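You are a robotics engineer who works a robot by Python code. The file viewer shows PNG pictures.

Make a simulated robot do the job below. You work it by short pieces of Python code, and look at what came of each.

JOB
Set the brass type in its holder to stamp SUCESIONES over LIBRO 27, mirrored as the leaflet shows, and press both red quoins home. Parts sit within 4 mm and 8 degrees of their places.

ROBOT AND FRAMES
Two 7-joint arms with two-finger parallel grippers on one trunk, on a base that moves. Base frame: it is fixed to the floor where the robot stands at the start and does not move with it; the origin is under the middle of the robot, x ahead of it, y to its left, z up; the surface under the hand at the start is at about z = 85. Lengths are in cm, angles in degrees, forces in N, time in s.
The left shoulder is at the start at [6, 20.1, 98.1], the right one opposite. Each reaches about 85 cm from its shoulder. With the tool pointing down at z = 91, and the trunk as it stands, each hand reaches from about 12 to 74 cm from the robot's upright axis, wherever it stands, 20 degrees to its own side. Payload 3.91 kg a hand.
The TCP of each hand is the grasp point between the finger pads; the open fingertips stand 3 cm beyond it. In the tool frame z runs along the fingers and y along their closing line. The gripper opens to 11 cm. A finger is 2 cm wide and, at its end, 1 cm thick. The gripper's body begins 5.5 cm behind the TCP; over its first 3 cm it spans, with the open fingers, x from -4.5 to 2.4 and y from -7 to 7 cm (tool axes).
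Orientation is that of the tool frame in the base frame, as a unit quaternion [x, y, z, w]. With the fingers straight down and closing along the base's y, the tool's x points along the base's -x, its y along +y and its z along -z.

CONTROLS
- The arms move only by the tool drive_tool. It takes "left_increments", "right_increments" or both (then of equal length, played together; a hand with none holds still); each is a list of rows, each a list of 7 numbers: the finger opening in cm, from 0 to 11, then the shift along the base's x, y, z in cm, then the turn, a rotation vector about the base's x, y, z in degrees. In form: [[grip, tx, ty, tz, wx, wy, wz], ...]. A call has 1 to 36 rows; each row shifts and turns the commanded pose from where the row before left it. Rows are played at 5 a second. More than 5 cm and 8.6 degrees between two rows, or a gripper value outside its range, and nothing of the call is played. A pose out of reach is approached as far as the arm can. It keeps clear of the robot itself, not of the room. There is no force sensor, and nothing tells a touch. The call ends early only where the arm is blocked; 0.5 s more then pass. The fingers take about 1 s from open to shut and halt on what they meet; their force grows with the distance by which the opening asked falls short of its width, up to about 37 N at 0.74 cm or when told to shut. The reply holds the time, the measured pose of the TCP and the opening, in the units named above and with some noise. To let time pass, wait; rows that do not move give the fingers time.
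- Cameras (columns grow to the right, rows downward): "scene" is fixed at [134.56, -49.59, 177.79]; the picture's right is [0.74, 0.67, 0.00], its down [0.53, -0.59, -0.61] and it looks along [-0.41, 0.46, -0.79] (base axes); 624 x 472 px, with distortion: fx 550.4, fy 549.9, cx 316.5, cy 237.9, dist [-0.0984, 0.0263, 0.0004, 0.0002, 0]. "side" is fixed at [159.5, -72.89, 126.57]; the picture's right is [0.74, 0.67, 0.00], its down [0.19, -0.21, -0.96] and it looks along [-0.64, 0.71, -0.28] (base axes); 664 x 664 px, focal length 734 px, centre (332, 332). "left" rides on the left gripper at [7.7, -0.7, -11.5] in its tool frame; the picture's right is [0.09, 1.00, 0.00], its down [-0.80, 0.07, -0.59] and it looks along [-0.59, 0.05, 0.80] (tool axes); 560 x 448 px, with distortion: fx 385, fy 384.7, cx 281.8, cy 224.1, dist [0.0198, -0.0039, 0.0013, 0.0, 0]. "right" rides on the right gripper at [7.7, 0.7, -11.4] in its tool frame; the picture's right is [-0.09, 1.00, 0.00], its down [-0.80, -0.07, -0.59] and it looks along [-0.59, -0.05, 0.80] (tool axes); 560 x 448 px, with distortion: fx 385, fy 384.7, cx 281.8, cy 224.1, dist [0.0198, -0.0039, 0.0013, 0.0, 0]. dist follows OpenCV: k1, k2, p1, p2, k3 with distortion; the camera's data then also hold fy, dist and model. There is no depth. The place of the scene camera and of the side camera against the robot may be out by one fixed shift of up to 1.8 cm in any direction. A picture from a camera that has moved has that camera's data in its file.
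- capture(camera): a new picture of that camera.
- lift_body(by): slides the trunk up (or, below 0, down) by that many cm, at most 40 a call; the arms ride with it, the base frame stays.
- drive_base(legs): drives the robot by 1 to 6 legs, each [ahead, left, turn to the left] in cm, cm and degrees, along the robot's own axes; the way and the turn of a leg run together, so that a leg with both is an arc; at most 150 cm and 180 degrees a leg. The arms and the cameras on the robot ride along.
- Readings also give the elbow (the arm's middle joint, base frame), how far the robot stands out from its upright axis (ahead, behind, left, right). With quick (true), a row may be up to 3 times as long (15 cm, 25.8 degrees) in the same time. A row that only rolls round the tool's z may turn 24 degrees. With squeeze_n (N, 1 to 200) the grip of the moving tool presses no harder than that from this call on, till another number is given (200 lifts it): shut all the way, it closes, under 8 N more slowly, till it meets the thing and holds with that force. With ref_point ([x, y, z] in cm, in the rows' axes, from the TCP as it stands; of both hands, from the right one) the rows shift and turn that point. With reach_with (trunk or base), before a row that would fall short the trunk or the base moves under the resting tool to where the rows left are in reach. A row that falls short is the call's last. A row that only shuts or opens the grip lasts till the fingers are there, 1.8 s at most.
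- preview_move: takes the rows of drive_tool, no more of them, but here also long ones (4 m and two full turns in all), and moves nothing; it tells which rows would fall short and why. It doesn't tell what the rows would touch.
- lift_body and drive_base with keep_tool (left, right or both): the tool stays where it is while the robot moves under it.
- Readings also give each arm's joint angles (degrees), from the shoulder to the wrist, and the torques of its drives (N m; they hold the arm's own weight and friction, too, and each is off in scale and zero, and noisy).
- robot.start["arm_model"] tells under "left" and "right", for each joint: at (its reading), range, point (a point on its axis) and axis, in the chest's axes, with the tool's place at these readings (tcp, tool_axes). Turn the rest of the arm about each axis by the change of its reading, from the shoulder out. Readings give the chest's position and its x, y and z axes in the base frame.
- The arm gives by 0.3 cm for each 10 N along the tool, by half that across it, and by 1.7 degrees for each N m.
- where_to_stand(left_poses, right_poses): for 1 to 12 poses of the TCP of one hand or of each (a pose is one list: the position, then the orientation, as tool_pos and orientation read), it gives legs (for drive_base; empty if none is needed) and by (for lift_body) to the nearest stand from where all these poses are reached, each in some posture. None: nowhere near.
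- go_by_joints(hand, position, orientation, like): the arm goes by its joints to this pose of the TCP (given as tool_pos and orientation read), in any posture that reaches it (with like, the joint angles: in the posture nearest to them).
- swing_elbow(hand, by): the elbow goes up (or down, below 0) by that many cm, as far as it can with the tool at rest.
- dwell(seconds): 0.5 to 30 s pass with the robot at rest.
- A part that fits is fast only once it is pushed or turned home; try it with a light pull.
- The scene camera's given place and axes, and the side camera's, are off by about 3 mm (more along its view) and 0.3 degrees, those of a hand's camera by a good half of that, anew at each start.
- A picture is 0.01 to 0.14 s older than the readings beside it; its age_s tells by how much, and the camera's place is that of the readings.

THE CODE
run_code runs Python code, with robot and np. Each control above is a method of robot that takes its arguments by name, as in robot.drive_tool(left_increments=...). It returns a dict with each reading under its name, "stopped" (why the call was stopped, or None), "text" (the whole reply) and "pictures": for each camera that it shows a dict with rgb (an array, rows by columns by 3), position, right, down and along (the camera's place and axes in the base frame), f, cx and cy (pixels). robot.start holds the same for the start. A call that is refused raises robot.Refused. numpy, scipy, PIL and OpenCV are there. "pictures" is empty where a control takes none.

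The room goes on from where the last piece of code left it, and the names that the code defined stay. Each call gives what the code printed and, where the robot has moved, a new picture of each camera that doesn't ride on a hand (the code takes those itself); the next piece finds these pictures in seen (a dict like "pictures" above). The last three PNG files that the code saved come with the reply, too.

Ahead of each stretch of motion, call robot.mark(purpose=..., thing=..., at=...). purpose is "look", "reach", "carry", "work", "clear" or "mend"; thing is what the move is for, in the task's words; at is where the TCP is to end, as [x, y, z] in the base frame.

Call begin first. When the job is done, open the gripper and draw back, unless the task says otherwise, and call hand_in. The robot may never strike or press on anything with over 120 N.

Request:
begin()

```text
The code runs in /workdir/runs/start0.
t: 0.0
left_tool_pos: [42.54, 13.5, 110.92]
left_orientation: [0.0, 1.0, 0.0, 0.0]
left_finger_gap: 10.99
left_joint angles: [-21.9, 16.2, 5.6, 79.9, -19.3, 93.2, 27.8]
left_joint torques: [-2.89, -7.73, 2.29, -5.63, -0.07, 0.02, -0.02]
left_elbow: [14.61, 27.94, 129.92]
right_tool_pos: [40.13, -19.41, 107.38]
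right_orientation: [0.0, 1.0, 0.0, -0.002]
right_finger_gap: 11.01
right_joint angles: [-9.7, 8.7, 9.4, 91.9, -20.3, 86.6, 21.6]
right_joint torques: [-3.08, -10.5, 2.58, -6.07, 0.06, -0.04, 0.02]
right_elbow: [11.06, -30.77, 129.86]
trunk travel left (down, up): [-42.5, 16.5]
robot x, y, heading: [0.28, -0.39, 0.1]
stands out: [47.6, 28.7, 35.5, 38.0]
chest position: [0.19, 0.01, 98.09]
chest axes: [[1.0, 0.0, -0.0015], [0.0, 1.0, 0.0001], [0.0015, -0.0001, 1.0]]
at 0 s; pictures: scene, side
```

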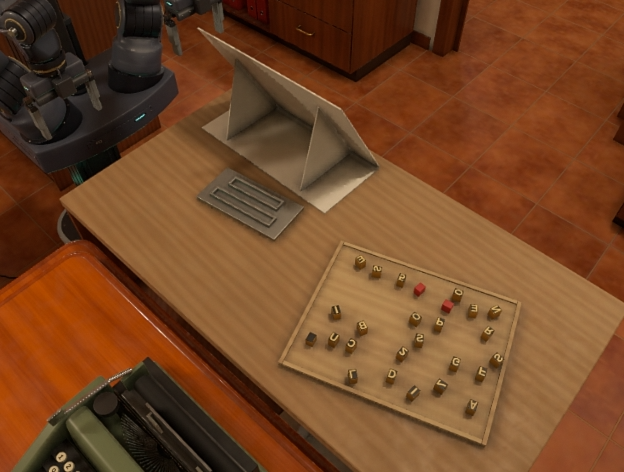

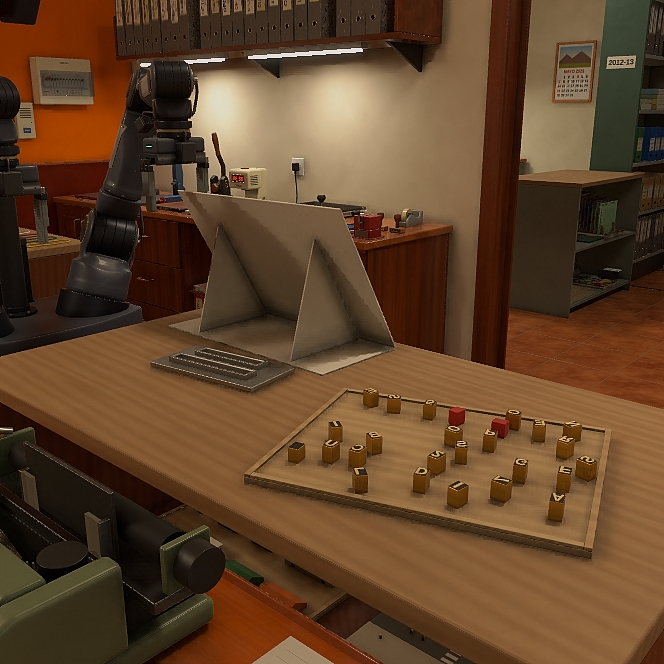

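```python
import cv2, os
from PIL import Image
print(robot.start.keys())
print(robot.start['arm_model'])
P={}
for c in ['scene','side','left','right']:
    r=robot.capture(camera=c)
    P[c]=r['pictures'][c]
    print(c,{k:v for k,v in P[c].items() if k!='rgb'})
    Image.fromarray(P[c]['rgb']).save(f'{c}0.png')
print(r['text'])
print(os.getcwd())
a=np.hstack([P['left']['rgb'],P['right']['rgb']])
Image.fromarray(a).save('hands.png')
im=Image.fromarray(P['scene']['rgb']).crop((260,220,540,460)).resize((1120,960),Image.LANCZOS); im.save('tray.png')
im=Image.fromarray(P['scene']['rgb']).crop((180,150,330,260)).resize((1050,770),Image.LANCZOS); im.save('holder.png')
```

```text
dict_keys(['stopped', 'text', 't', 'left_tool_pos', 'left_orientation', 'left_finger_gap', 'left_joint angles', 'left_joint torques', 'left_elbow', 'right_tool_pos', 'right_orientation', 'right_finger_gap', 'right_joint angles', 'right_joint torques', 'right_elbow', 'trunk travel left (down, up)', 'robot x, y, heading', 'stands out', 'chest position', 'chest axes', 'pictures', 'arm_model'])
{'left': {'at': [-21.88, 16.25, 5.56, 79.92, -19.34, 93.24, 27.83], 'range': [[-129.0, 129.0], [-84.0, 118.0], [-147.0, 147.0], [2.0, 152.0], [-164.0, 164.0], [-115.0, 115.0], [-172.0, 172.0]], 'point': [[5.88, 14.63, -15.09], [5.85, 20.16, 0.03], [8.47, 22.5, 9.54], [14.58, 27.98, 31.73], [23.4, 23.32, 32.32], [42.13, 13.44, 33.56], [42.14, 13.44, 26.56]], 'axis': [[-0.0014, 0.343, 0.9393], [0.3731, 0.8717, -0.3178], [-0.2582, -0.2314, -0.938], [0.4577, 0.8257, -0.3297], [-0.8829, 0.466, -0.0585], [0.4668, 0.8844, 0.0009], [-0.0022, 0.0002, 1.0]], 'slides': [False, False, False, False, False, False, False], 'tcp': [42.17, 13.43, 13.06], 'tool_axes': [[-1.0, -0.0001, -0.0022], [-0.0001, 1.0, -0.0002], [0.0022, -0.0002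, -1.0]]}, 'right': {'at': [-9.75, 8.66, 9.41, 91.91, -20.35, 86.59, 21.61], 'range': [[-129.0, 129.0], [-84.0, 118.0], [-147.0, 147.0], [2.0, 152.0], [-164.0, 164.0], [-115.0, 115.0], [-172.0, 172.0]], 'point': [[5.88, -14.61, -15.09], [5.85, -20.13, 0.03], [7.34, -23.32, 9.54], [10.82, -30.77, 31.73], [20.09, -27.1, 31.15], [39.78, -19.3, 29.93], [39.8, -19.3, 22.93]], 'axis': [[0.0014, 0.3428, -0.9394], [-0.1698, 0.9259, 0.3376], [0.147, -0.3149, 0.9377], [-0.3268, 0.8793, 0.3465], [0.9282, 0.3676, -0.0576], [-0.3683, 0.9297, -0.0007], [0.0019, 0.0, -1.0]], 'slides': [False, False, False, False, False, False, False], 'tcp': [39.82, -19.3, 9.43], 'tool_axes': [[-1.0, -0.0001, -0.0019], [-0.0001, 1.0, 0.0], [0.0019, 0.0, -1.0]]}}
scene {'position': array([134.56, -49.59, 177.79]), 'right': array([0.7443, 0.6678, 0.    ]), 'down': array([ 0.5267, -0.5871, -0.6148]), 'along': array([-0.4105,  0.4576, -0.7887]), 'f': 550.4, 'cx': 316.5, 'cy': 237.9, 'fy': 549.9, 'dist': array([-0.0984,  0.0263,  0.0004,  0.0002,  0.    ]), 'model': 'radial', 'age_s': 0.123}
side {'position': array([159.5 , -72.89, 126.57]), 'right': array([0.7443, 0.6678, 0.    ]), 'down': array([ 0.1895, -0.2113, -0.9589]), 'along': array([-0.6403,  0.7137, -0.2838]), 'f': 734.5, 'cx': 332.0, 'cy': 332.0, 'age_s': 0.097}
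left {'position': array([ 34.86,  12.75, 122.44]), 'right': array([-8.94e-02,  9.96e-01,  9.00e-04]), 'down': array([0.8014, 0.0714, 0.5938]), 'along': array([ 0.5913,  0.0538, -0.8046]), 'f': 385.0, 'cx': 281.8, 'cy': 224.1, 'fy': 384.7, 'dist': array([ 0.0198, -0.0039,  0.0013,  0.    ,  0.    ]), 'model': 'radial', 'age_s': 0.034}
right {'position': array([ 32.42, -18.63, 119.  ]), 'right': array([8.810e-02, 9.961e-01, 3.000e-04]), 'down': array([ 0.8032, -0.0713,  0.5914]), 'along': array([ 0.5891, -0.0519, -0.8063]), 'f': 385.0, 'cx': 281.8, 'cy': 224.1, 'fy': 384.7, 'dist': array([ 0.0198, -0.0039,  0.0013,  0.    ,  0.    ]), 'model': 'radial', 'age_s': 0.045}
taken
/workdir/runs/start0
at 0 s; pictures: hands.png, tray.png, holder.png
```

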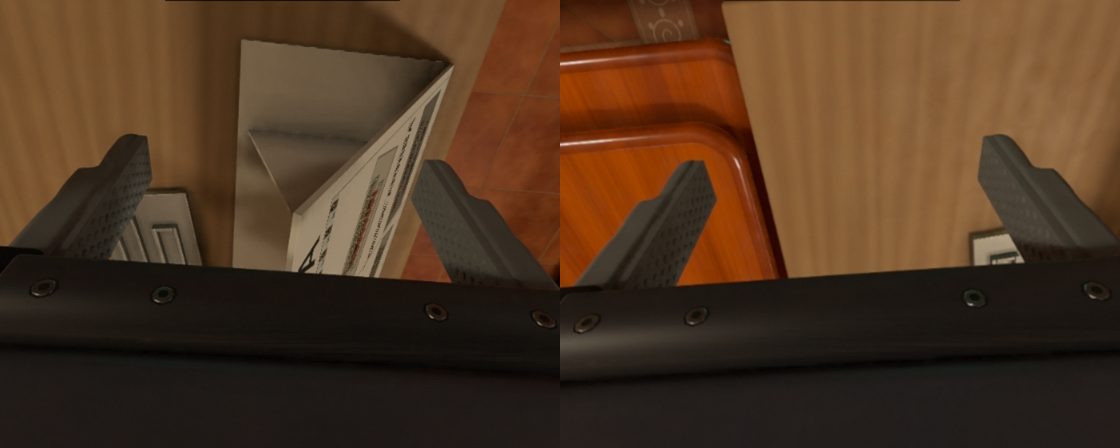

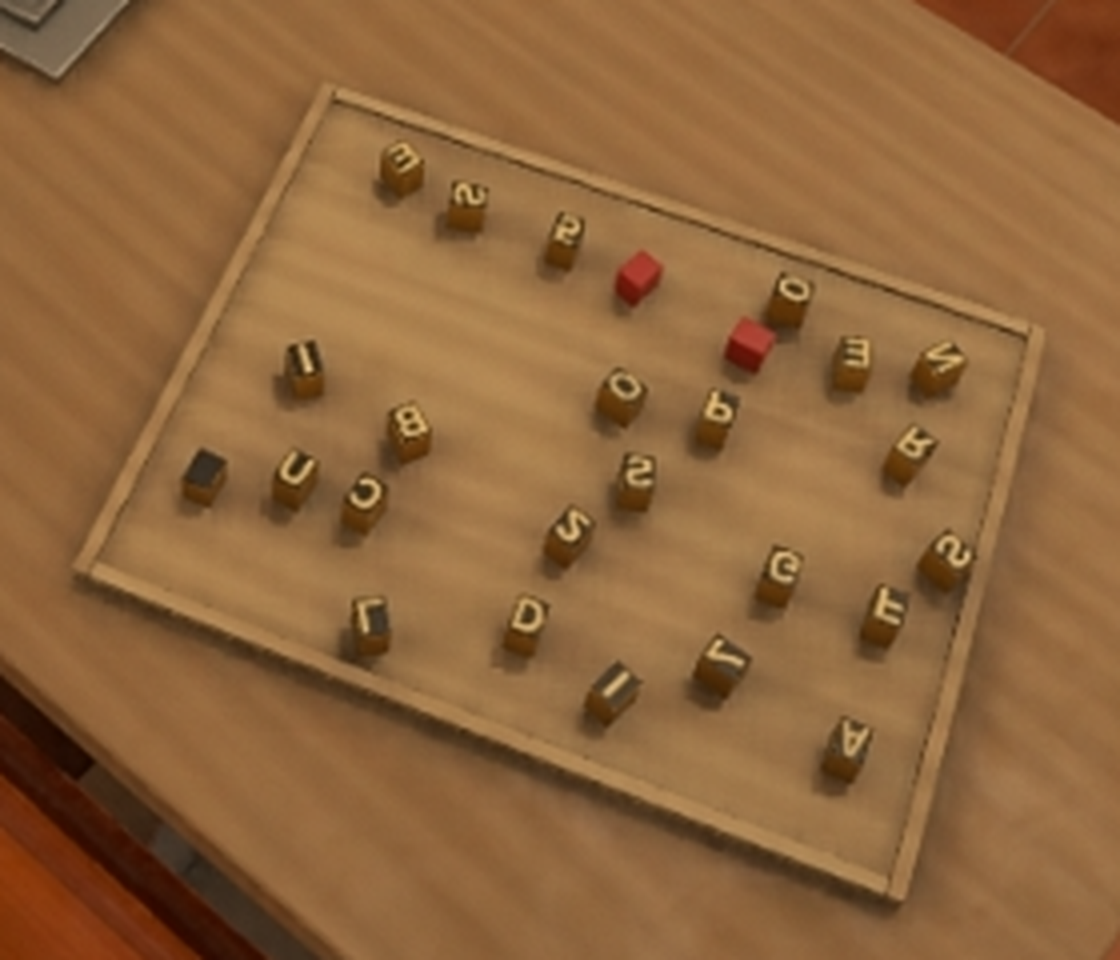

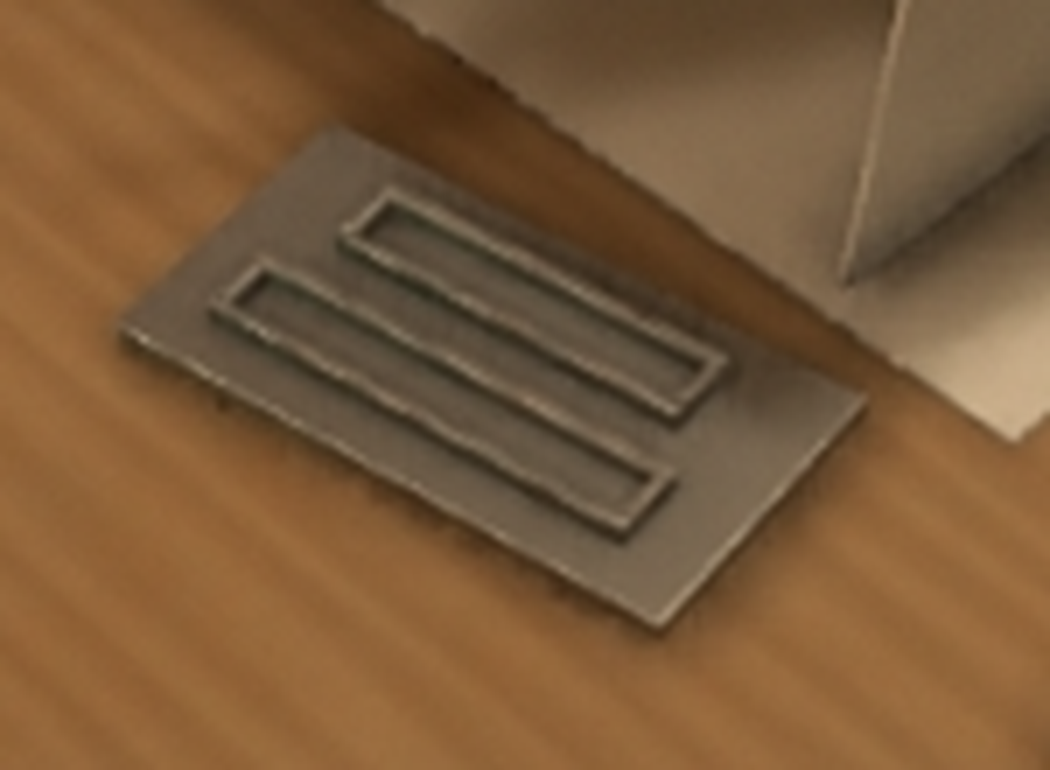

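```python
from scipy.spatial.transform import Rotation as Rot
def camR(p): return np.array([p['right'],p['down'],p['along']],float)
def camK(p): return np.array([[p['f'],0,p['cx']],[0,p.get('fy',p['f']),p['cy']],[0,0,1.]])
def camD(p): return np.array(p.get('dist',np.zeros(5)),float)
def proj(p,X):
    X=np.asarray(X,float); sh=X.shape[:-1]
    Y=(X.reshape(-1,3)-p['position'])@camR(p).T
    x=Y[:,0]/Y[:,2]; y=Y[:,1]/Y[:,2]
    k1,k2,p1,p2,k3=camD(p)
    r2=x*x+y*y; rad=1+k1*r2+k2*r2*r2+k3*r2**3
    xd=x*rad+2*p1*x*y+p2*(r2+2*x*x); yd=y*rad+p1*(r2+2*y*y)+2*p2*x*y
    uv=np.stack([p['f']*xd+p['cx'],p.get('fy',p['f'])*yd+p['cy']],-1)
    uv[Y[:,2]<=0.1]=-1e4
    uv[r2>4]=-1e4
    return uv.reshape(sh+(2,))
def ray(p,uv):
    uv=np.asarray(uv,float).reshape(-1,1,2)
    n=cv2.undistortPointsIter(uv,camK(p),camD(p),None,None,(cv2.TERM_CRITERIA_COUNT|cv2.TERM_CRITERIA_EPS,50,1e-10)).reshape(-1,2)
    d=np.c_[n,np.ones(len(n))]@np.linalg.inv(camR(p)).T
    return d/np.linalg.norm(d,axis=1,keepdims=True)
def onz(p,uv,z):
    d=ray(p,uv); t=(z-p['position'][2])/d[:,2]
    return p['position']+d*t[:,None]
def tri(obs):
    A=np.zeros((3,3));b=np.zeros(3)
    for p,uv in obs:
        d=ray(p,uv)[0]; M=np.eye(3)-np.outer(d,d); A+=M; b+=M@p['position']
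    X=np.linalg.solve(A,b)
    return X,[np.round(proj(p,X)-uv,1) for p,uv in obs]
def ortho(p,x0,x1,y0,y1,z,s=20,interp=cv2.INTER_CUBIC):
    # x to the right, y up
    xs=x0+(np.arange(int((x1-x0)*s))+.5)/s; ys=y1-(np.arange(int((y1-y0)*s))+.5)/s
    X,Y=np.meshgrid(xs,ys); W=np.stack([X,Y,np.full_like(X,z)],-1)
    uv=proj(p,W).astype(np.float32)
    return cv2.remap(p['rgb'],uv[...,0],uv[...,1],interp)
def grid(im,x0,x1,y0,y1,s,step=5):
    im=im.copy()
    for x in np.arange(np.ceil(x0/step)*step,x1,step):
        u=int((x-x0)*s); cv2.line(im,(u,0),(u,8),(0,255,255),1); cv2.putText(im,f'{x:g}',(u+2,20),0,0.4,(0,255,255),1)
        for y in np.arange(np.ceil(y0/step)*step,y1,step):
            v=int((y1-y)*s); cv2.circle(im,(u,v),1,(0,255,255),-1)
    for y in np.arange(np.ceil(y0/step)*step,y1,step):
        v=int((y1-y)*s); cv2.line(im,(0,v),(8,v),(0,255,255),1); cv2.putText(im,f'{y:g}',(10,v+4),0,0.4,(0,255,255),1)
    return im
def save(a,n): Image.fromarray(a).save(n)
def avg(cam,n=8):
    ps=[robot.capture(camera=cam)['pictures'][cam] for i in range(n)]
    p=dict(ps[0]); p['rgb']=np.clip(np.mean([q['rgb'].astype(float) for q in ps],0)+.5,0,255).astype(np.uint8)
    for k in ['position','right','down','along']: p[k]=np.mean([q[k] for q in ps],0)
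    return p
S0=avg('scene'); D0=avg('side')
save(grid(ortho(S0,10,150,-70,60,85,8),10,150,-70,60,8,10),'o.png')
im=Image.fromarray(D0['rgb']).crop((230,370,630,570)).resize((1600,800),Image.LANCZOS); im.save('tray_side.png')
im=Image.fromarray(D0['rgb']).crop((130,320,330,410)).resize((1400,630),Image.LANCZOS); im.save('holder_side.png')
print(tri([(S0,(274,239)),(D0,(249,388))]))
print(tri([(S0,(485,443)),(D0,(591,549))]))
print(tri([(S0,(199,28)),(D0,(180,191))]))
print(tri([(S0,(325,212)),(D0,(322,375))]))
print(tri([(S0,(379,167)),(D0,(395,349))]))
print(tri([(S0,(343,112)),(D0,(342,209))]))
```

```text
(array([80.49177367, -3.19005965, 86.73432348]), [array([-1.7,  0.2]), array([ 2.3, -0.1])])
(array([136.65102542, -10.00029464,  86.34116548]), [array([0.1, 0. ]), array([-0.2,  0. ])])
(array([ 41.91741547,  14.5727034 , 112.42286279]), [array([-1. ,  0.1]), array([1.1, 0. ])])
(array([83.10136233, 10.19034798, 85.86707778]), [array([-1.1,  0.1]), array([ 1.5, -0.1])])
(array([83.33528084, 29.37508841, 85.7791036 ]), [array([-0.7,  0. ]), array([ 0.9, -0.1])])
(array([ 84.49821201,  13.26223249, 112.59290379]), [array([-0.9,  0. ]), array([ 1.1, -0.1])])
at 0 s; pictures: o.png, tray_side.png, holder_side.png
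```

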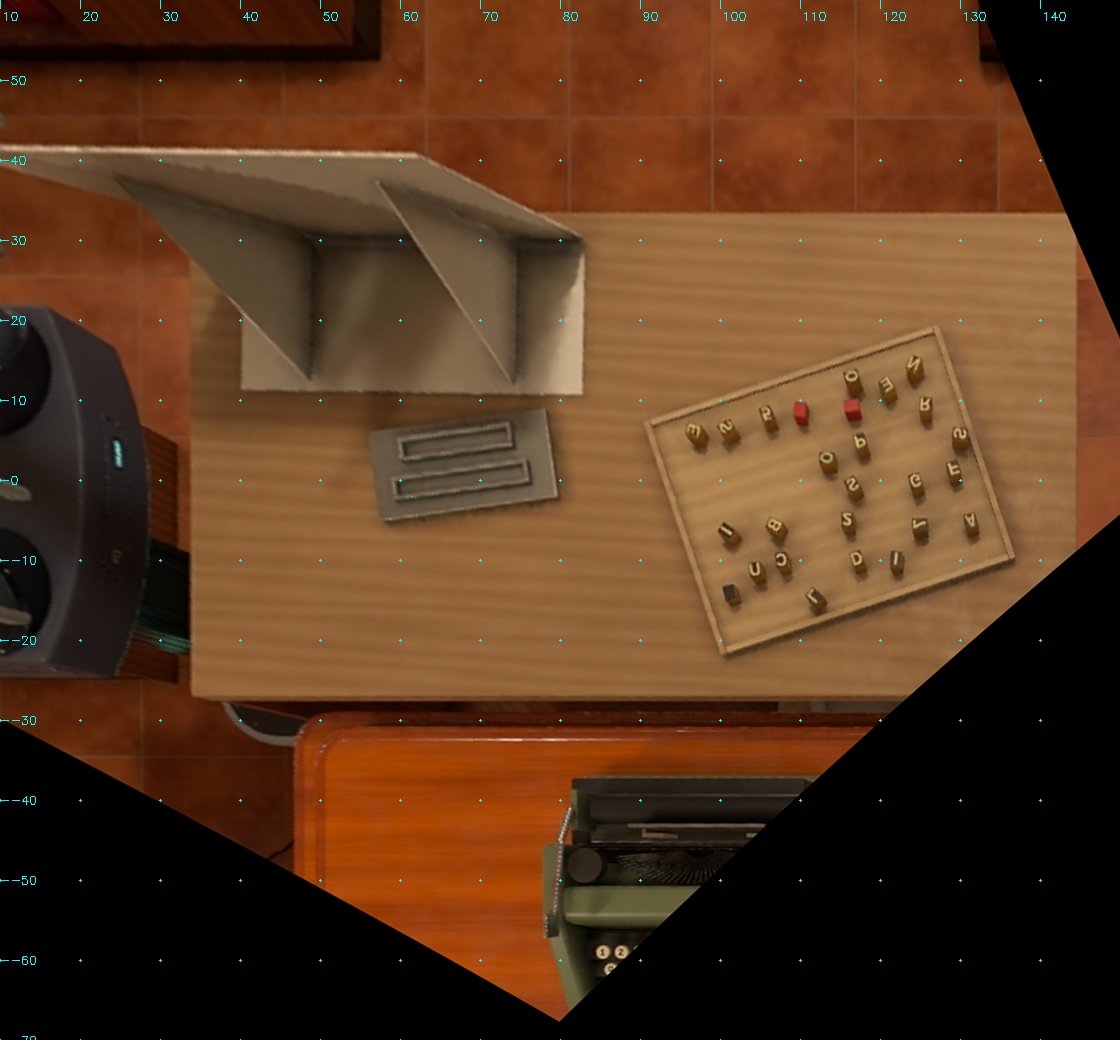

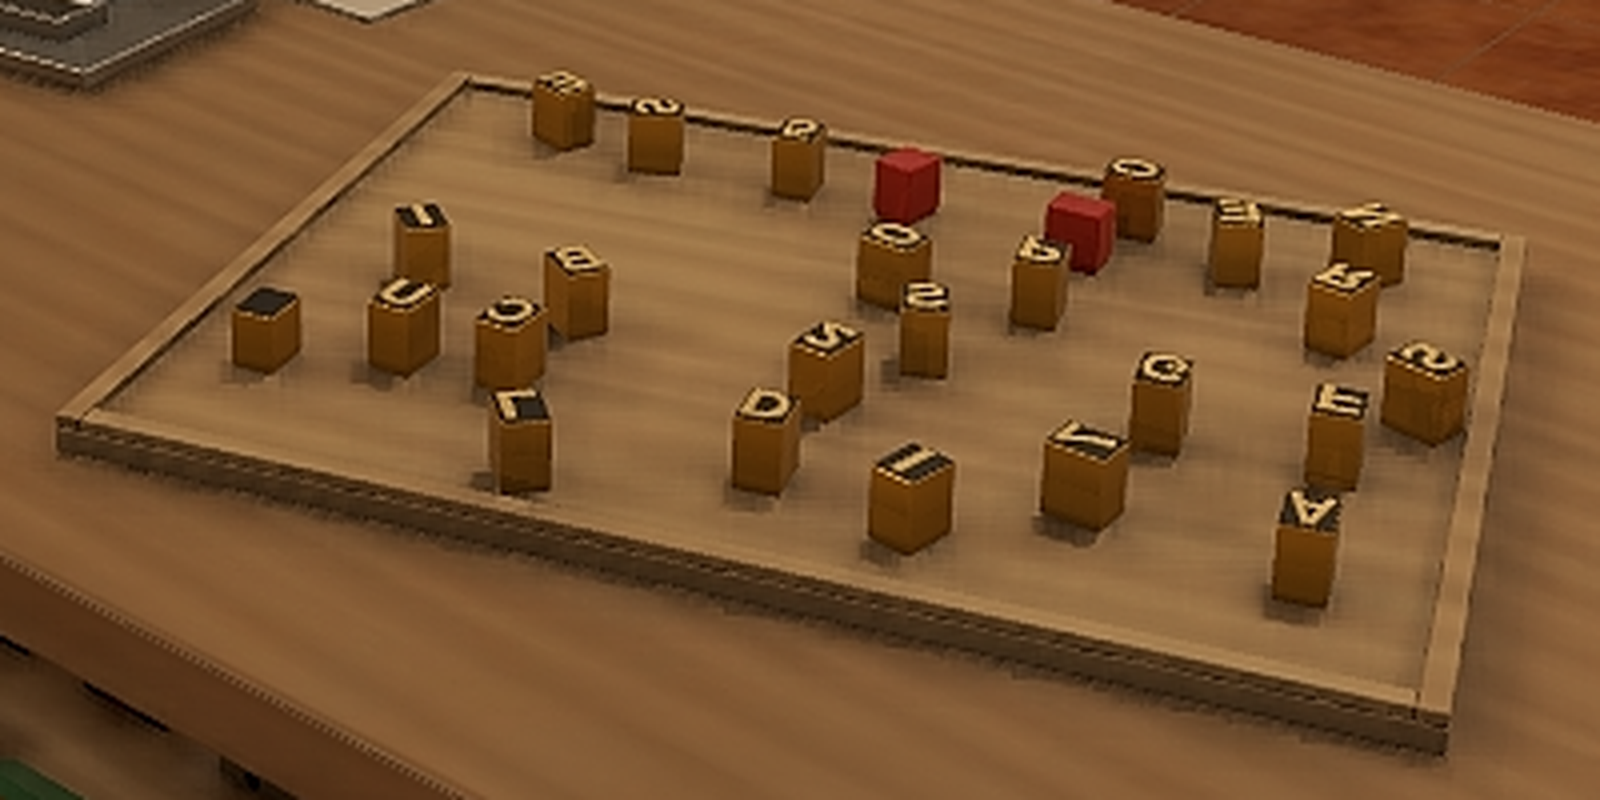

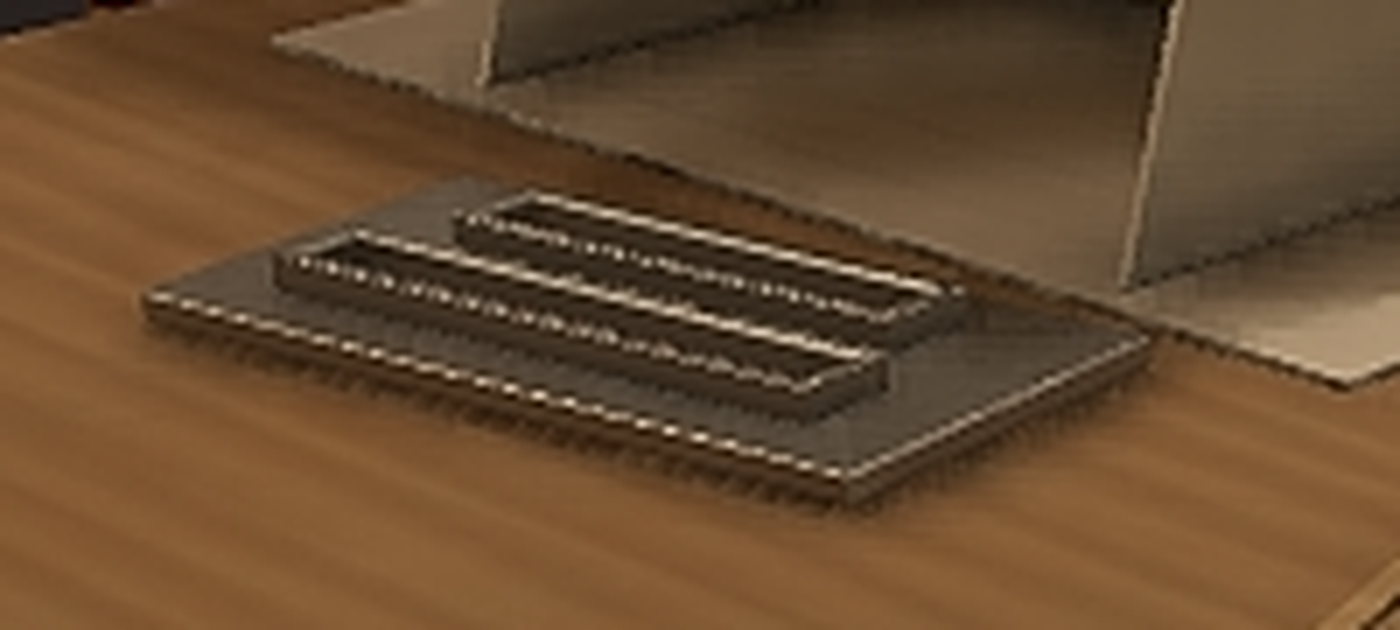

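```python
L0=avg('left'); R0=avg('right')
def crop(p,box,k,name=None,gain=1.0):
    a=p['rgb'] if isinstance(p,dict) else p
    im=Image.fromarray(np.clip(a*gain,0,255).astype(np.uint8)).crop(box); im=im.resize((int(im.width*k),int(im.height*k)),Image.LANCZOS)
    if name: im.save(name)
    return np.array(im)
crop(S0,(0,0,300,260),4,'a.png',1.8)
crop(D0,(0,40,300,380),3.5,'b.png',1.8)
crop(L0,(200,0,560,300),3.5,'c.png',1.5)
r=robot.preview_move(left_increments=[[11,0,0,10,0,0,0]])
print(r)
```

```text
{'stopped': None, 'text': 'every row is in reach', 'every row is in reach': '', 'pictures': {}}
at 0 s; pictures: scene, side, a.png, b.png, c.png
```

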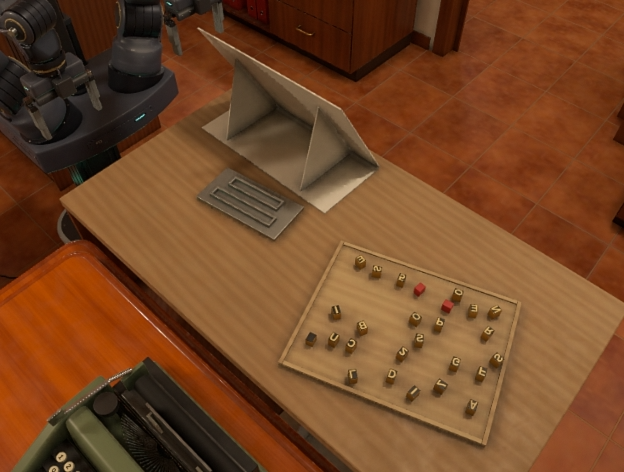

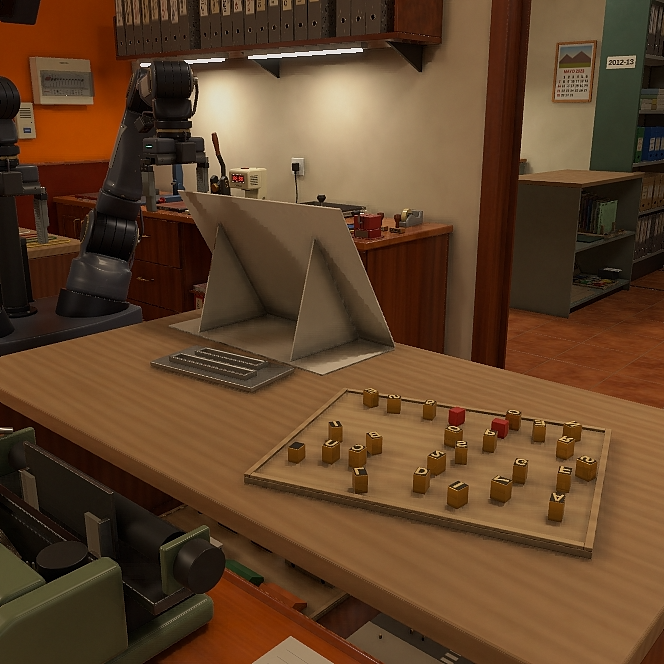

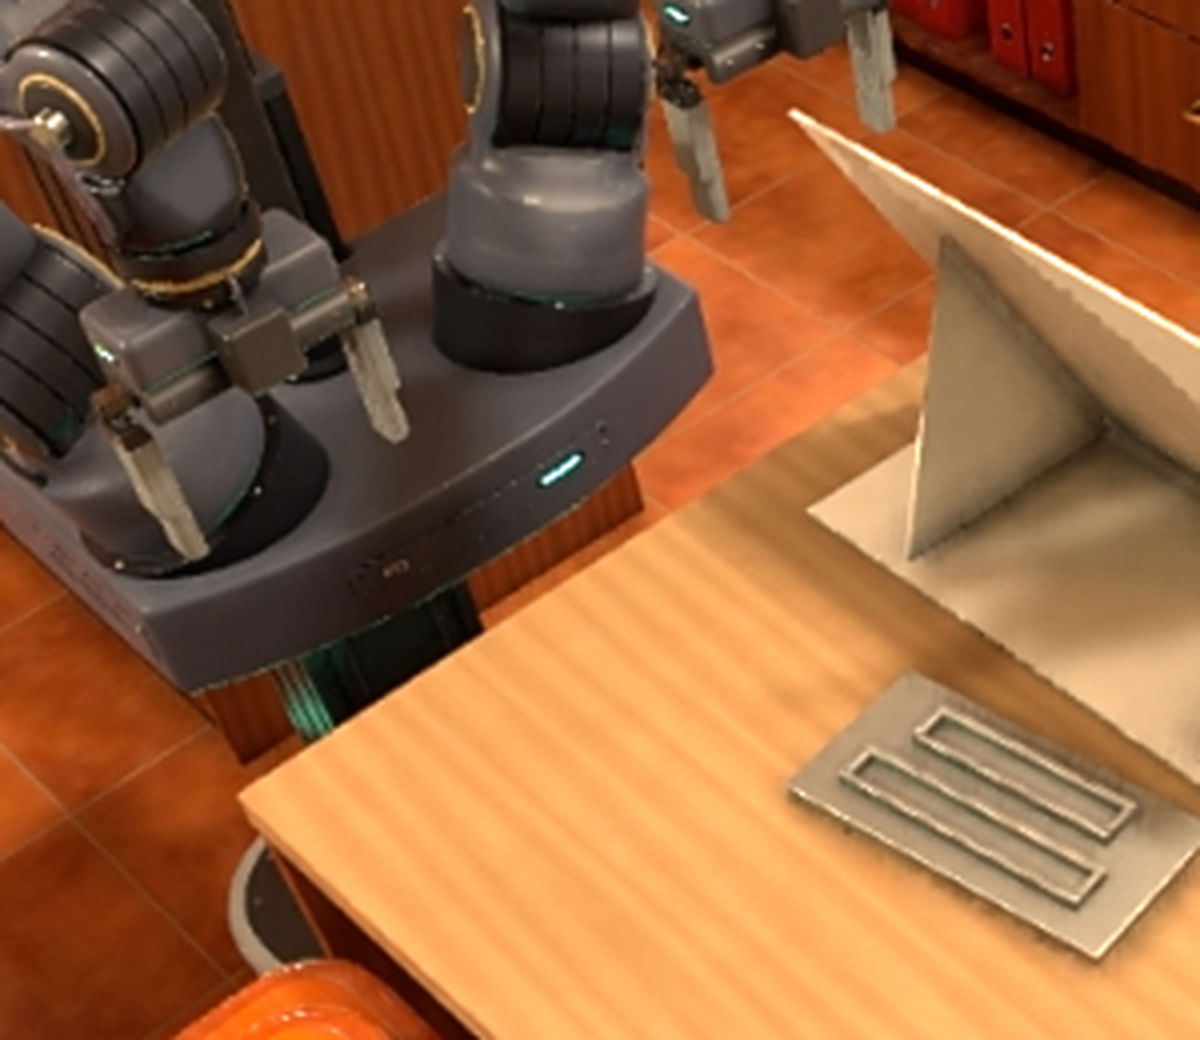

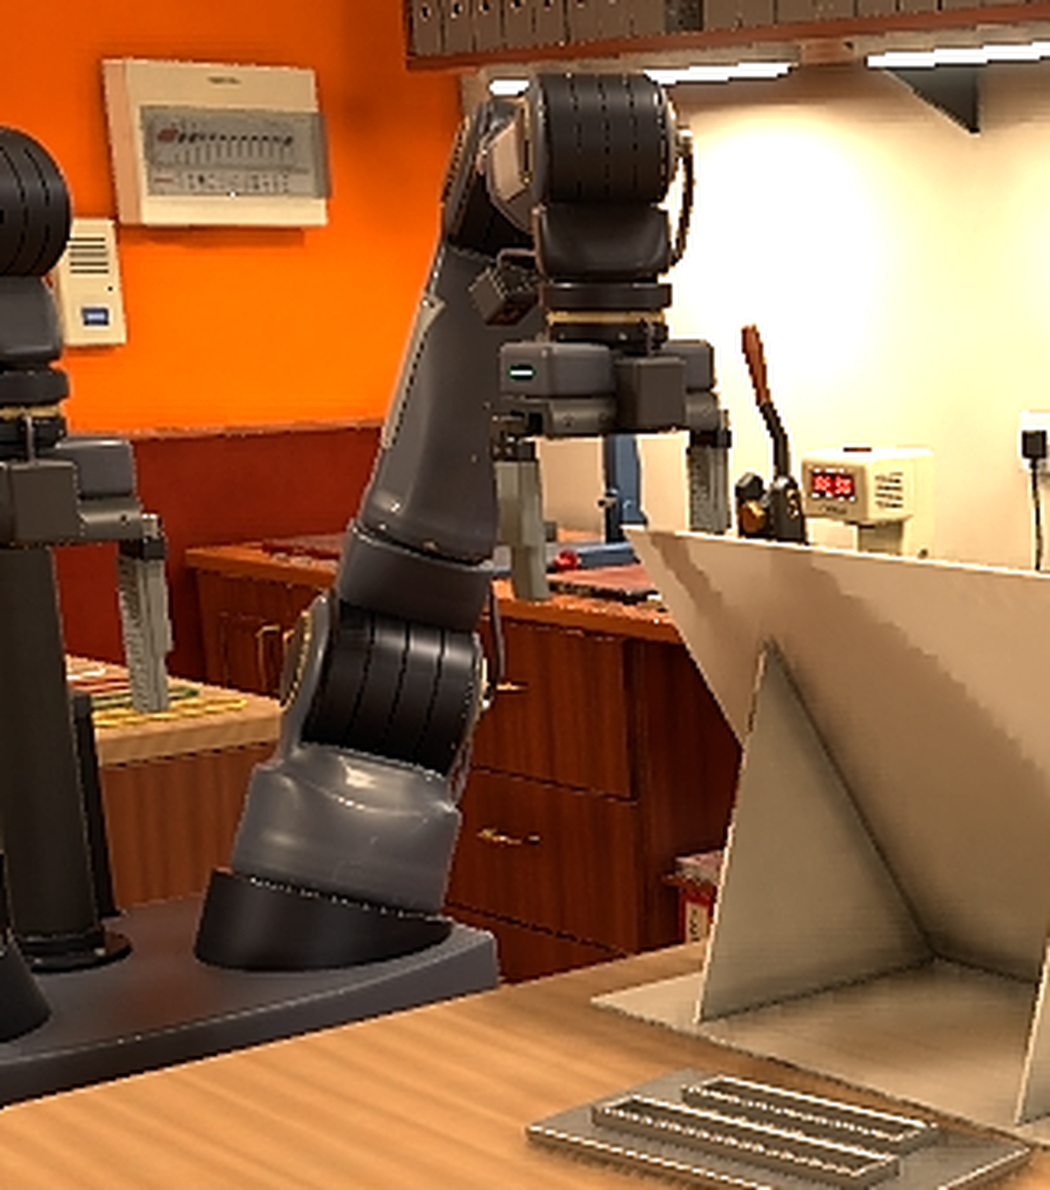

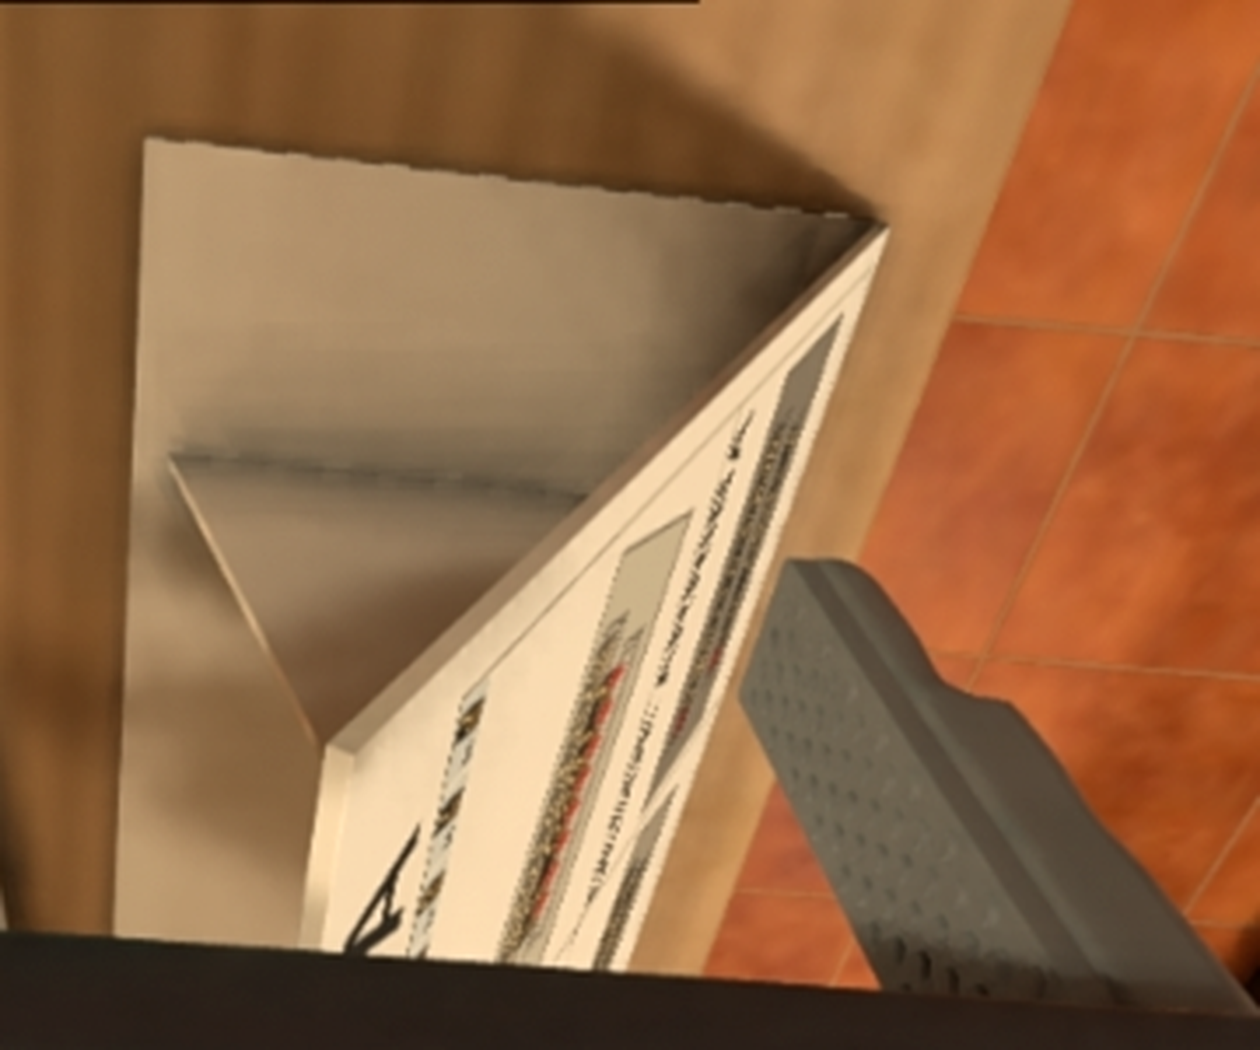

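```python
np.set_printoptions(precision=2,suppress=True,linewidth=160)
for nm,l,s,d in [('base corner',(241.2,38.6),(201.5,127.3),(168.4,325.2)),('top',(292.1,212.1),(197.3,27.5),(178.9,190.9)),('support',(248.1,129.5),(227,139),(198.9,330.9))]:
    print(nm,tri([(L0,l),(S0,s),(D0,d)]),tri([(S0,s),(D0,d)]), onz(L0,l,85.3))
# chest corners
print('chest L front top',tri([(S0,(695/4,292/4)),(D0,(495/3.5,40+937/3.5))]))
print('chest R front top',onz(S0,(150/4,615/4),80),onz(S0,(190/4,690/4),73), onz(S0,(470/4,490/4),80))
print('base',[onz(S0,(228/4,910/4),z) for z in (10,20,30,40)])
print('counter behind', onz(S0,(245/4,763/4),0), onz(S0,(643/4,512/4),0))
print('cabinet',onz(S0,(355,80),0),onz(S0,(225,12),0),onz(S0,(445,55),0), onz(S0,(622,228),0), onz(S0,(620,135),0))
print('table',onz(S0,(60,199),85), onz(S0,(623,300),85))
# fingertip projections
for h,pos in (('l',[42.54,13.5,110.92]),('r',[40.13,-19.41,107.38])):
    for sy in(-1,1):
        X=np.array(pos)+[0,sy*6,-3]
        print(h,sy,proj(S0,X)*4,(proj(D0,X)-[0,40])*3.5)
save(grid(ortho(S0,-80,220,-60,220,0,4),-80,220,-60,220,4,20),'o.png')
```

```text
base corner (array([41.9 ,  9.98, 86.58]), [array([ 0.4, -0.5]), array([-1.1,  0.6]), array([ 1.4, -0.5])]) (array([41.52, 10.24, 86.34]), [array([-1.1,  0.1]), array([1.4, 0. ])]) [[42.2   9.85 85.3 ]]
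top (array([ 41.87,  14.05, 112.52]), [array([10.4,  6.4]), array([-1.3,  1.1]), array([-0.2, -0.2])]) (array([ 41.52,  14.52, 112.42]), [array([-0.6,  0. ]), array([0.7, 0. ])]) [[60.31 16.28 85.3 ]]
support (array([50.07, 11.06, 86.73]), [array([2.2, 1.2]), array([-1.7,  0.7]), array([ 1.1, -0.3])]) (array([49.81, 11.39, 86.55]), [array([-1.3,  0.1]), array([ 1.7, -0. ])]) [[50.57 10.76 85.3 ]]
chest L front top (array([12.67, 23.2 , 82.41]), [array([-1.1,  0.1]), array([1.4, 0. ])])
chest R front top [[  9.99 -21.04  80.  ]] [[ 10.07 -21.02  73.  ]] [[16.01  0.58 80.  ]]
base [array([[-33.83, -17.8 ,  10.  ]]), array([[-23.8, -19.7,  20. ]]), array([[-13.76, -21.59,  30.  ]]), array([[ -3.73, -23.49,  40.  ]])]
counter behind [[-61.35  -3.01   0.  ]] [[-60.89  53.47   0.  ]]
cabinet [[-14.12 146.88   0.  ]] [[-119.    148.02    0.  ]] [[  8.44 199.74   0.  ]] [[135.73 144.92   0.  ]] [[111.08 203.     0.  ]]
table [[ 34.4 -26.9  85. ]] [[142.99  33.77  85.  ]]
l -1 [713.62 242.33] [538.38 624.55]
l 1 [877.23 150.96] [715.92 603.24]
r -1 [188.59 578.  ] [-97.62 771.24]
r 1 [387.63 459.99] [153.13 736.33]
at 0 s; pictures: o.png
```

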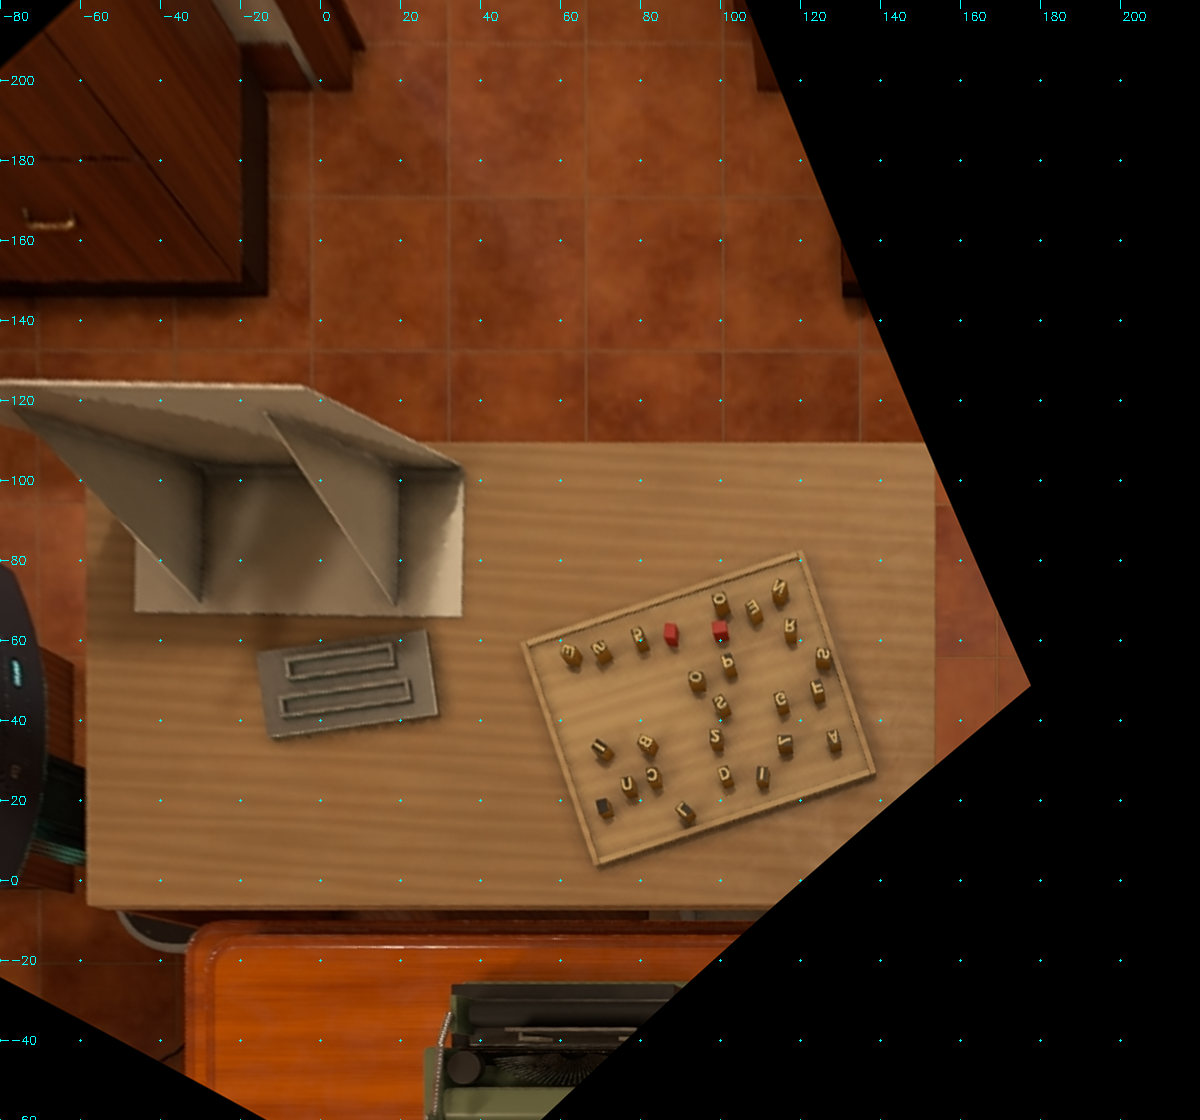

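```python
from scipy.optimize import least_squares
# shift of the fixed cameras from fingertips and leaflet corners
tips=[([42.54,7.5,107.92],(711,218),(531,597)),([42.54,19.5,107.92],(879,128),None),([40.13,-25.41,104.38],(190,556),None),([40.13,-13.41,104.38],(392,438),(150,709))]
def sh(p,d):
    q=dict(p); q['position']=p['position']+d; return q
def res(v):
    d=v[:3]; r=[]
    for X,s,dd in tips:
        r+=list(proj(sh(S0,d),np.array(X))-(np.array(s)/4-.5))
        if dd: r+=list(proj(sh(D0,d),np.array(X))-(np.array(dd)/3.5-.5+[0,40]))
    for i,(l,s,dd) in enumerate([((241.2,38.6),(201.5,127.3),(168.4,325.2)),((292.1,212.1),(197.3,27.5),(178.9,190.9)),((248.1,129.5),(227,139),(198.9,330.9))]):
        X=v[3+3*i:6+3*i]
        r+=list(0.3*(proj(L0,X)-l))+list(proj(sh(S0,d),X)-s)+list(proj(sh(D0,d),X)-dd)
    return np.array(r)
o=least_squares(res,np.r_[0,0,0,42,10,85,42,14,111,50,11,85]); print(o.x,o.fun)
dS=o.x[:3]; S1=sh(S0,dS); D1=sh(D0,dS)
px={'E1':((403,157),(563,82)),'S1':((468,194),(657,105)),'5':((567,228),(800,128)),'Q1':((641,268),(908,157)),'Q2':((751,337),(1080,204)),'O1':((794,290),(1135,168)),'E2':((855,352),(1238,211)),'N':((944,358),(1370,214)),'R':((916,441),(1342,276)),'P':((720,405),(1040,248)),'O2':((624,385),(894,235)),'S2':((639,469),(925,295)),'2':((573,524),(827,335)),'G':((784,564),(1162,367)),'F':((889,604),(1338,400)),'S3':((952,550),(1425,356)),'7':((726,655),(1086,437)),'A':((853,738),(1309,508)),'I1':((617,685),(912,462)),'D':((528,613),(767,405)),'L':((371,614),(520,405)),'C':((366,492),(511,310)),'U':((297,468),(403,294)),'sp':((206,467),(266,300)),'I2':((304,357),(421,215)),'B':((409,419),(577,259))}
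PC={}
for k,(s,d) in px.items():
    s=np.array(s)/4-.5+[260,220]; d=np.array(d)/4-.5+[230,370]
    X,e=tri([(S1,s),(D1,d)]); PC[k]=X; print(k,X,e)
for nm,s,d in [('hold',(274,239),(251,388)),('top far',(343,112),(342,209)),('base far',(325,212),(322,375)),('base far2',(379,167),(395,349))]:
    print(nm,tri([(S1,s),(D1,d)]))
AM=robot.start['arm_model']
def fk(h,q,full=False):
    m=AM[h]; dq=np.radians(np.asarray(q)-m['at'])
    R=np.eye(3); t=np.zeros(3); pts=[]; axs=[]
    for i in range(7):
        a=np.array(m['axis'][i]); a=a/np.linalg.norm(a); p=np.array(m['point'][i])
        pts.append(R@p+t); axs.append(R@a)
        Ri=Rot.from_rotvec(a*dq[i]).as_matrix()
        t=R@(p-Ri@p)+t; R=R@Ri
    T=R@np.array(m['tcp'])+t; RT=R@np.array(m['tool_axes']).T
    return (T,RT,np.array(pts),np.array(axs)) if full else (T,RT)
print(fk('left',[0]*7,True))
```

```text
[  0.48  -0.37  -1.25  42.14   9.74  85.19  42.44  13.81 111.35  50.46  10.8   85.43] [ 0.04  0.18  2.29  1.27 -0.83  0.04 -1.77 -0.63 -2.16 -0.48  1.23  0.45 -0.32 -0.34 -1.19  0.33  1.28 -0.16  0.07 -0.14 -0.66  0.67  0.66 -0.59  0.1  -0.17
 -1.6   0.49  1.29 -0.24]
E1 [98.7   3.39 87.72] [array([-0.6,  0. ]), array([ 0.9, -0.1])]
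S1 [102.52   3.81  87.72] [array([-0.4,  0. ]), array([ 0.6, -0. ])]
5 [107.36   5.49  87.65] [array([-0.4, -0. ]), array([ 0.5, -0. ])]
Q1 [111.35   6.08  87.51] [array([-0.5, -0. ]), array([ 0.7, -0.1])]
Q2 [117.55   6.45  87.47] [array([-0.2, -0. ]), array([ 0.3, -0. ])]
O1 [117.67   9.87  87.69] [array([-0.3, -0. ]), array([ 0.4, -0. ])]
E2 [121.77   8.94  87.64] [array([-0.1, -0. ]), array([ 0.1, -0. ])]
N [125.1   11.4   87.71] [array([-0.3, -0. ]), array([ 0.4, -0. ])]
R [126.37   6.79  87.54] [array([-0.5, -0. ]), array([ 0.8, -0.1])]
P [118.53   2.32  87.6 ] [array([-0.4, -0. ]), array([ 0.5, -0. ])]
O2 [114.55   0.26  87.54] [array([-0.4, -0. ]), array([ 0.6, -0. ])]
S2 [117.63  -2.83  87.52] [array([-0.4, -0. ]), array([ 0.6, -0. ])]
2 [117.    -7.04  87.53] [array([-0.5, -0. ]), array([ 0.8, -0.1])]
G [125.21  -2.38  87.5 ] [array([-0.3, -0. ]), array([ 0.5, -0. ])]
F [129.78  -0.89  87.45] [array([-0.2, -0. ]), array([ 0.3, -0. ])]
S3 [130.53   3.13  87.57] [array([-0.3, -0. ]), array([ 0.4, -0. ])]
7 [125.72  -7.63  87.53] [array([-0.2, -0. ]), array([ 0.3, -0. ])]
A [131.9   -7.14  87.48] [array([-0.2, -0. ]), array([ 0.3, -0. ])]
I1 [122.95 -11.83  87.47] [array([-0.5, -0. ]), array([ 0.7, -0.1])]
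D [118.11 -11.69  87.43] [array([-0.3, -0. ]), array([ 0.4, -0. ])]
L [113.03 -16.27  87.44] [array([-0.4,  0. ]), array([ 0.6, -0. ])]
C [109.12 -11.96  87.56] [array([-0.5,  0. ]), array([ 0.8, -0. ])]
U [105.97 -13.14  87.51] [array([-0.9,  0. ]), array([ 1.3, -0.1])]
sp [102.77 -15.74  87.22] [array([-0.9,  0.1]), array([ 1.4, -0.1])]
I2 [102.48  -8.51  87.55] [array([-0.5,  0. ]), array([ 0.7, -0. ])]
B [108.22  -7.75  87.51] [array([-0.4,  0. ]), array([ 0.5, -0. ])]
hold (array([81.06, -3.43, 85.47]), [array([-1. ,  0.1]), array([ 1.3, -0. ])])
top far (array([ 84.97,  12.9 , 111.34]), [array([-0.9,  0. ]), array([ 1.1, -0.1])])
base far (array([83.58,  9.83, 84.62]), [array([-1.1,  0.1]), array([ 1.5, -0.1])])
base far2 (array([83.81, 29.01, 84.53]), [array([-0.7,  0. ]), array([ 0.9, -0.1])])
(array([ 5.73, 49.48, 80.35]), array([[ 1.  ,  0.  , -0.  ],
       [-0.  ,  0.94,  0.34],
       [ 0.  , -0.34,  0.94]]), array([[  5.88,  14.63, -15.09],
       [  5.85,  20.16,   0.03],
       [  5.84,  23.63,   9.56],
       [  5.8 ,  31.75,  31.78],
       [  5.78,  35.17,  41.17],
       [  5.75,  42.45,  61.09],
       [  5.75,  44.85,  67.67]]), array([[-0.  ,  0.34,  0.94],
       [ 0.  ,  0.94, -0.34],
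       [ 0.  , -0.34, -0.94],
       [ 0.  ,  0.94, -0.34],
       [ 0.  , -0.34, -0.94],
       [ 0.  ,  0.94, -0.34],
       [ 0.  , -0.34, -0.94]]))
at 0 s; pictures: none, as the robot has not moved
```

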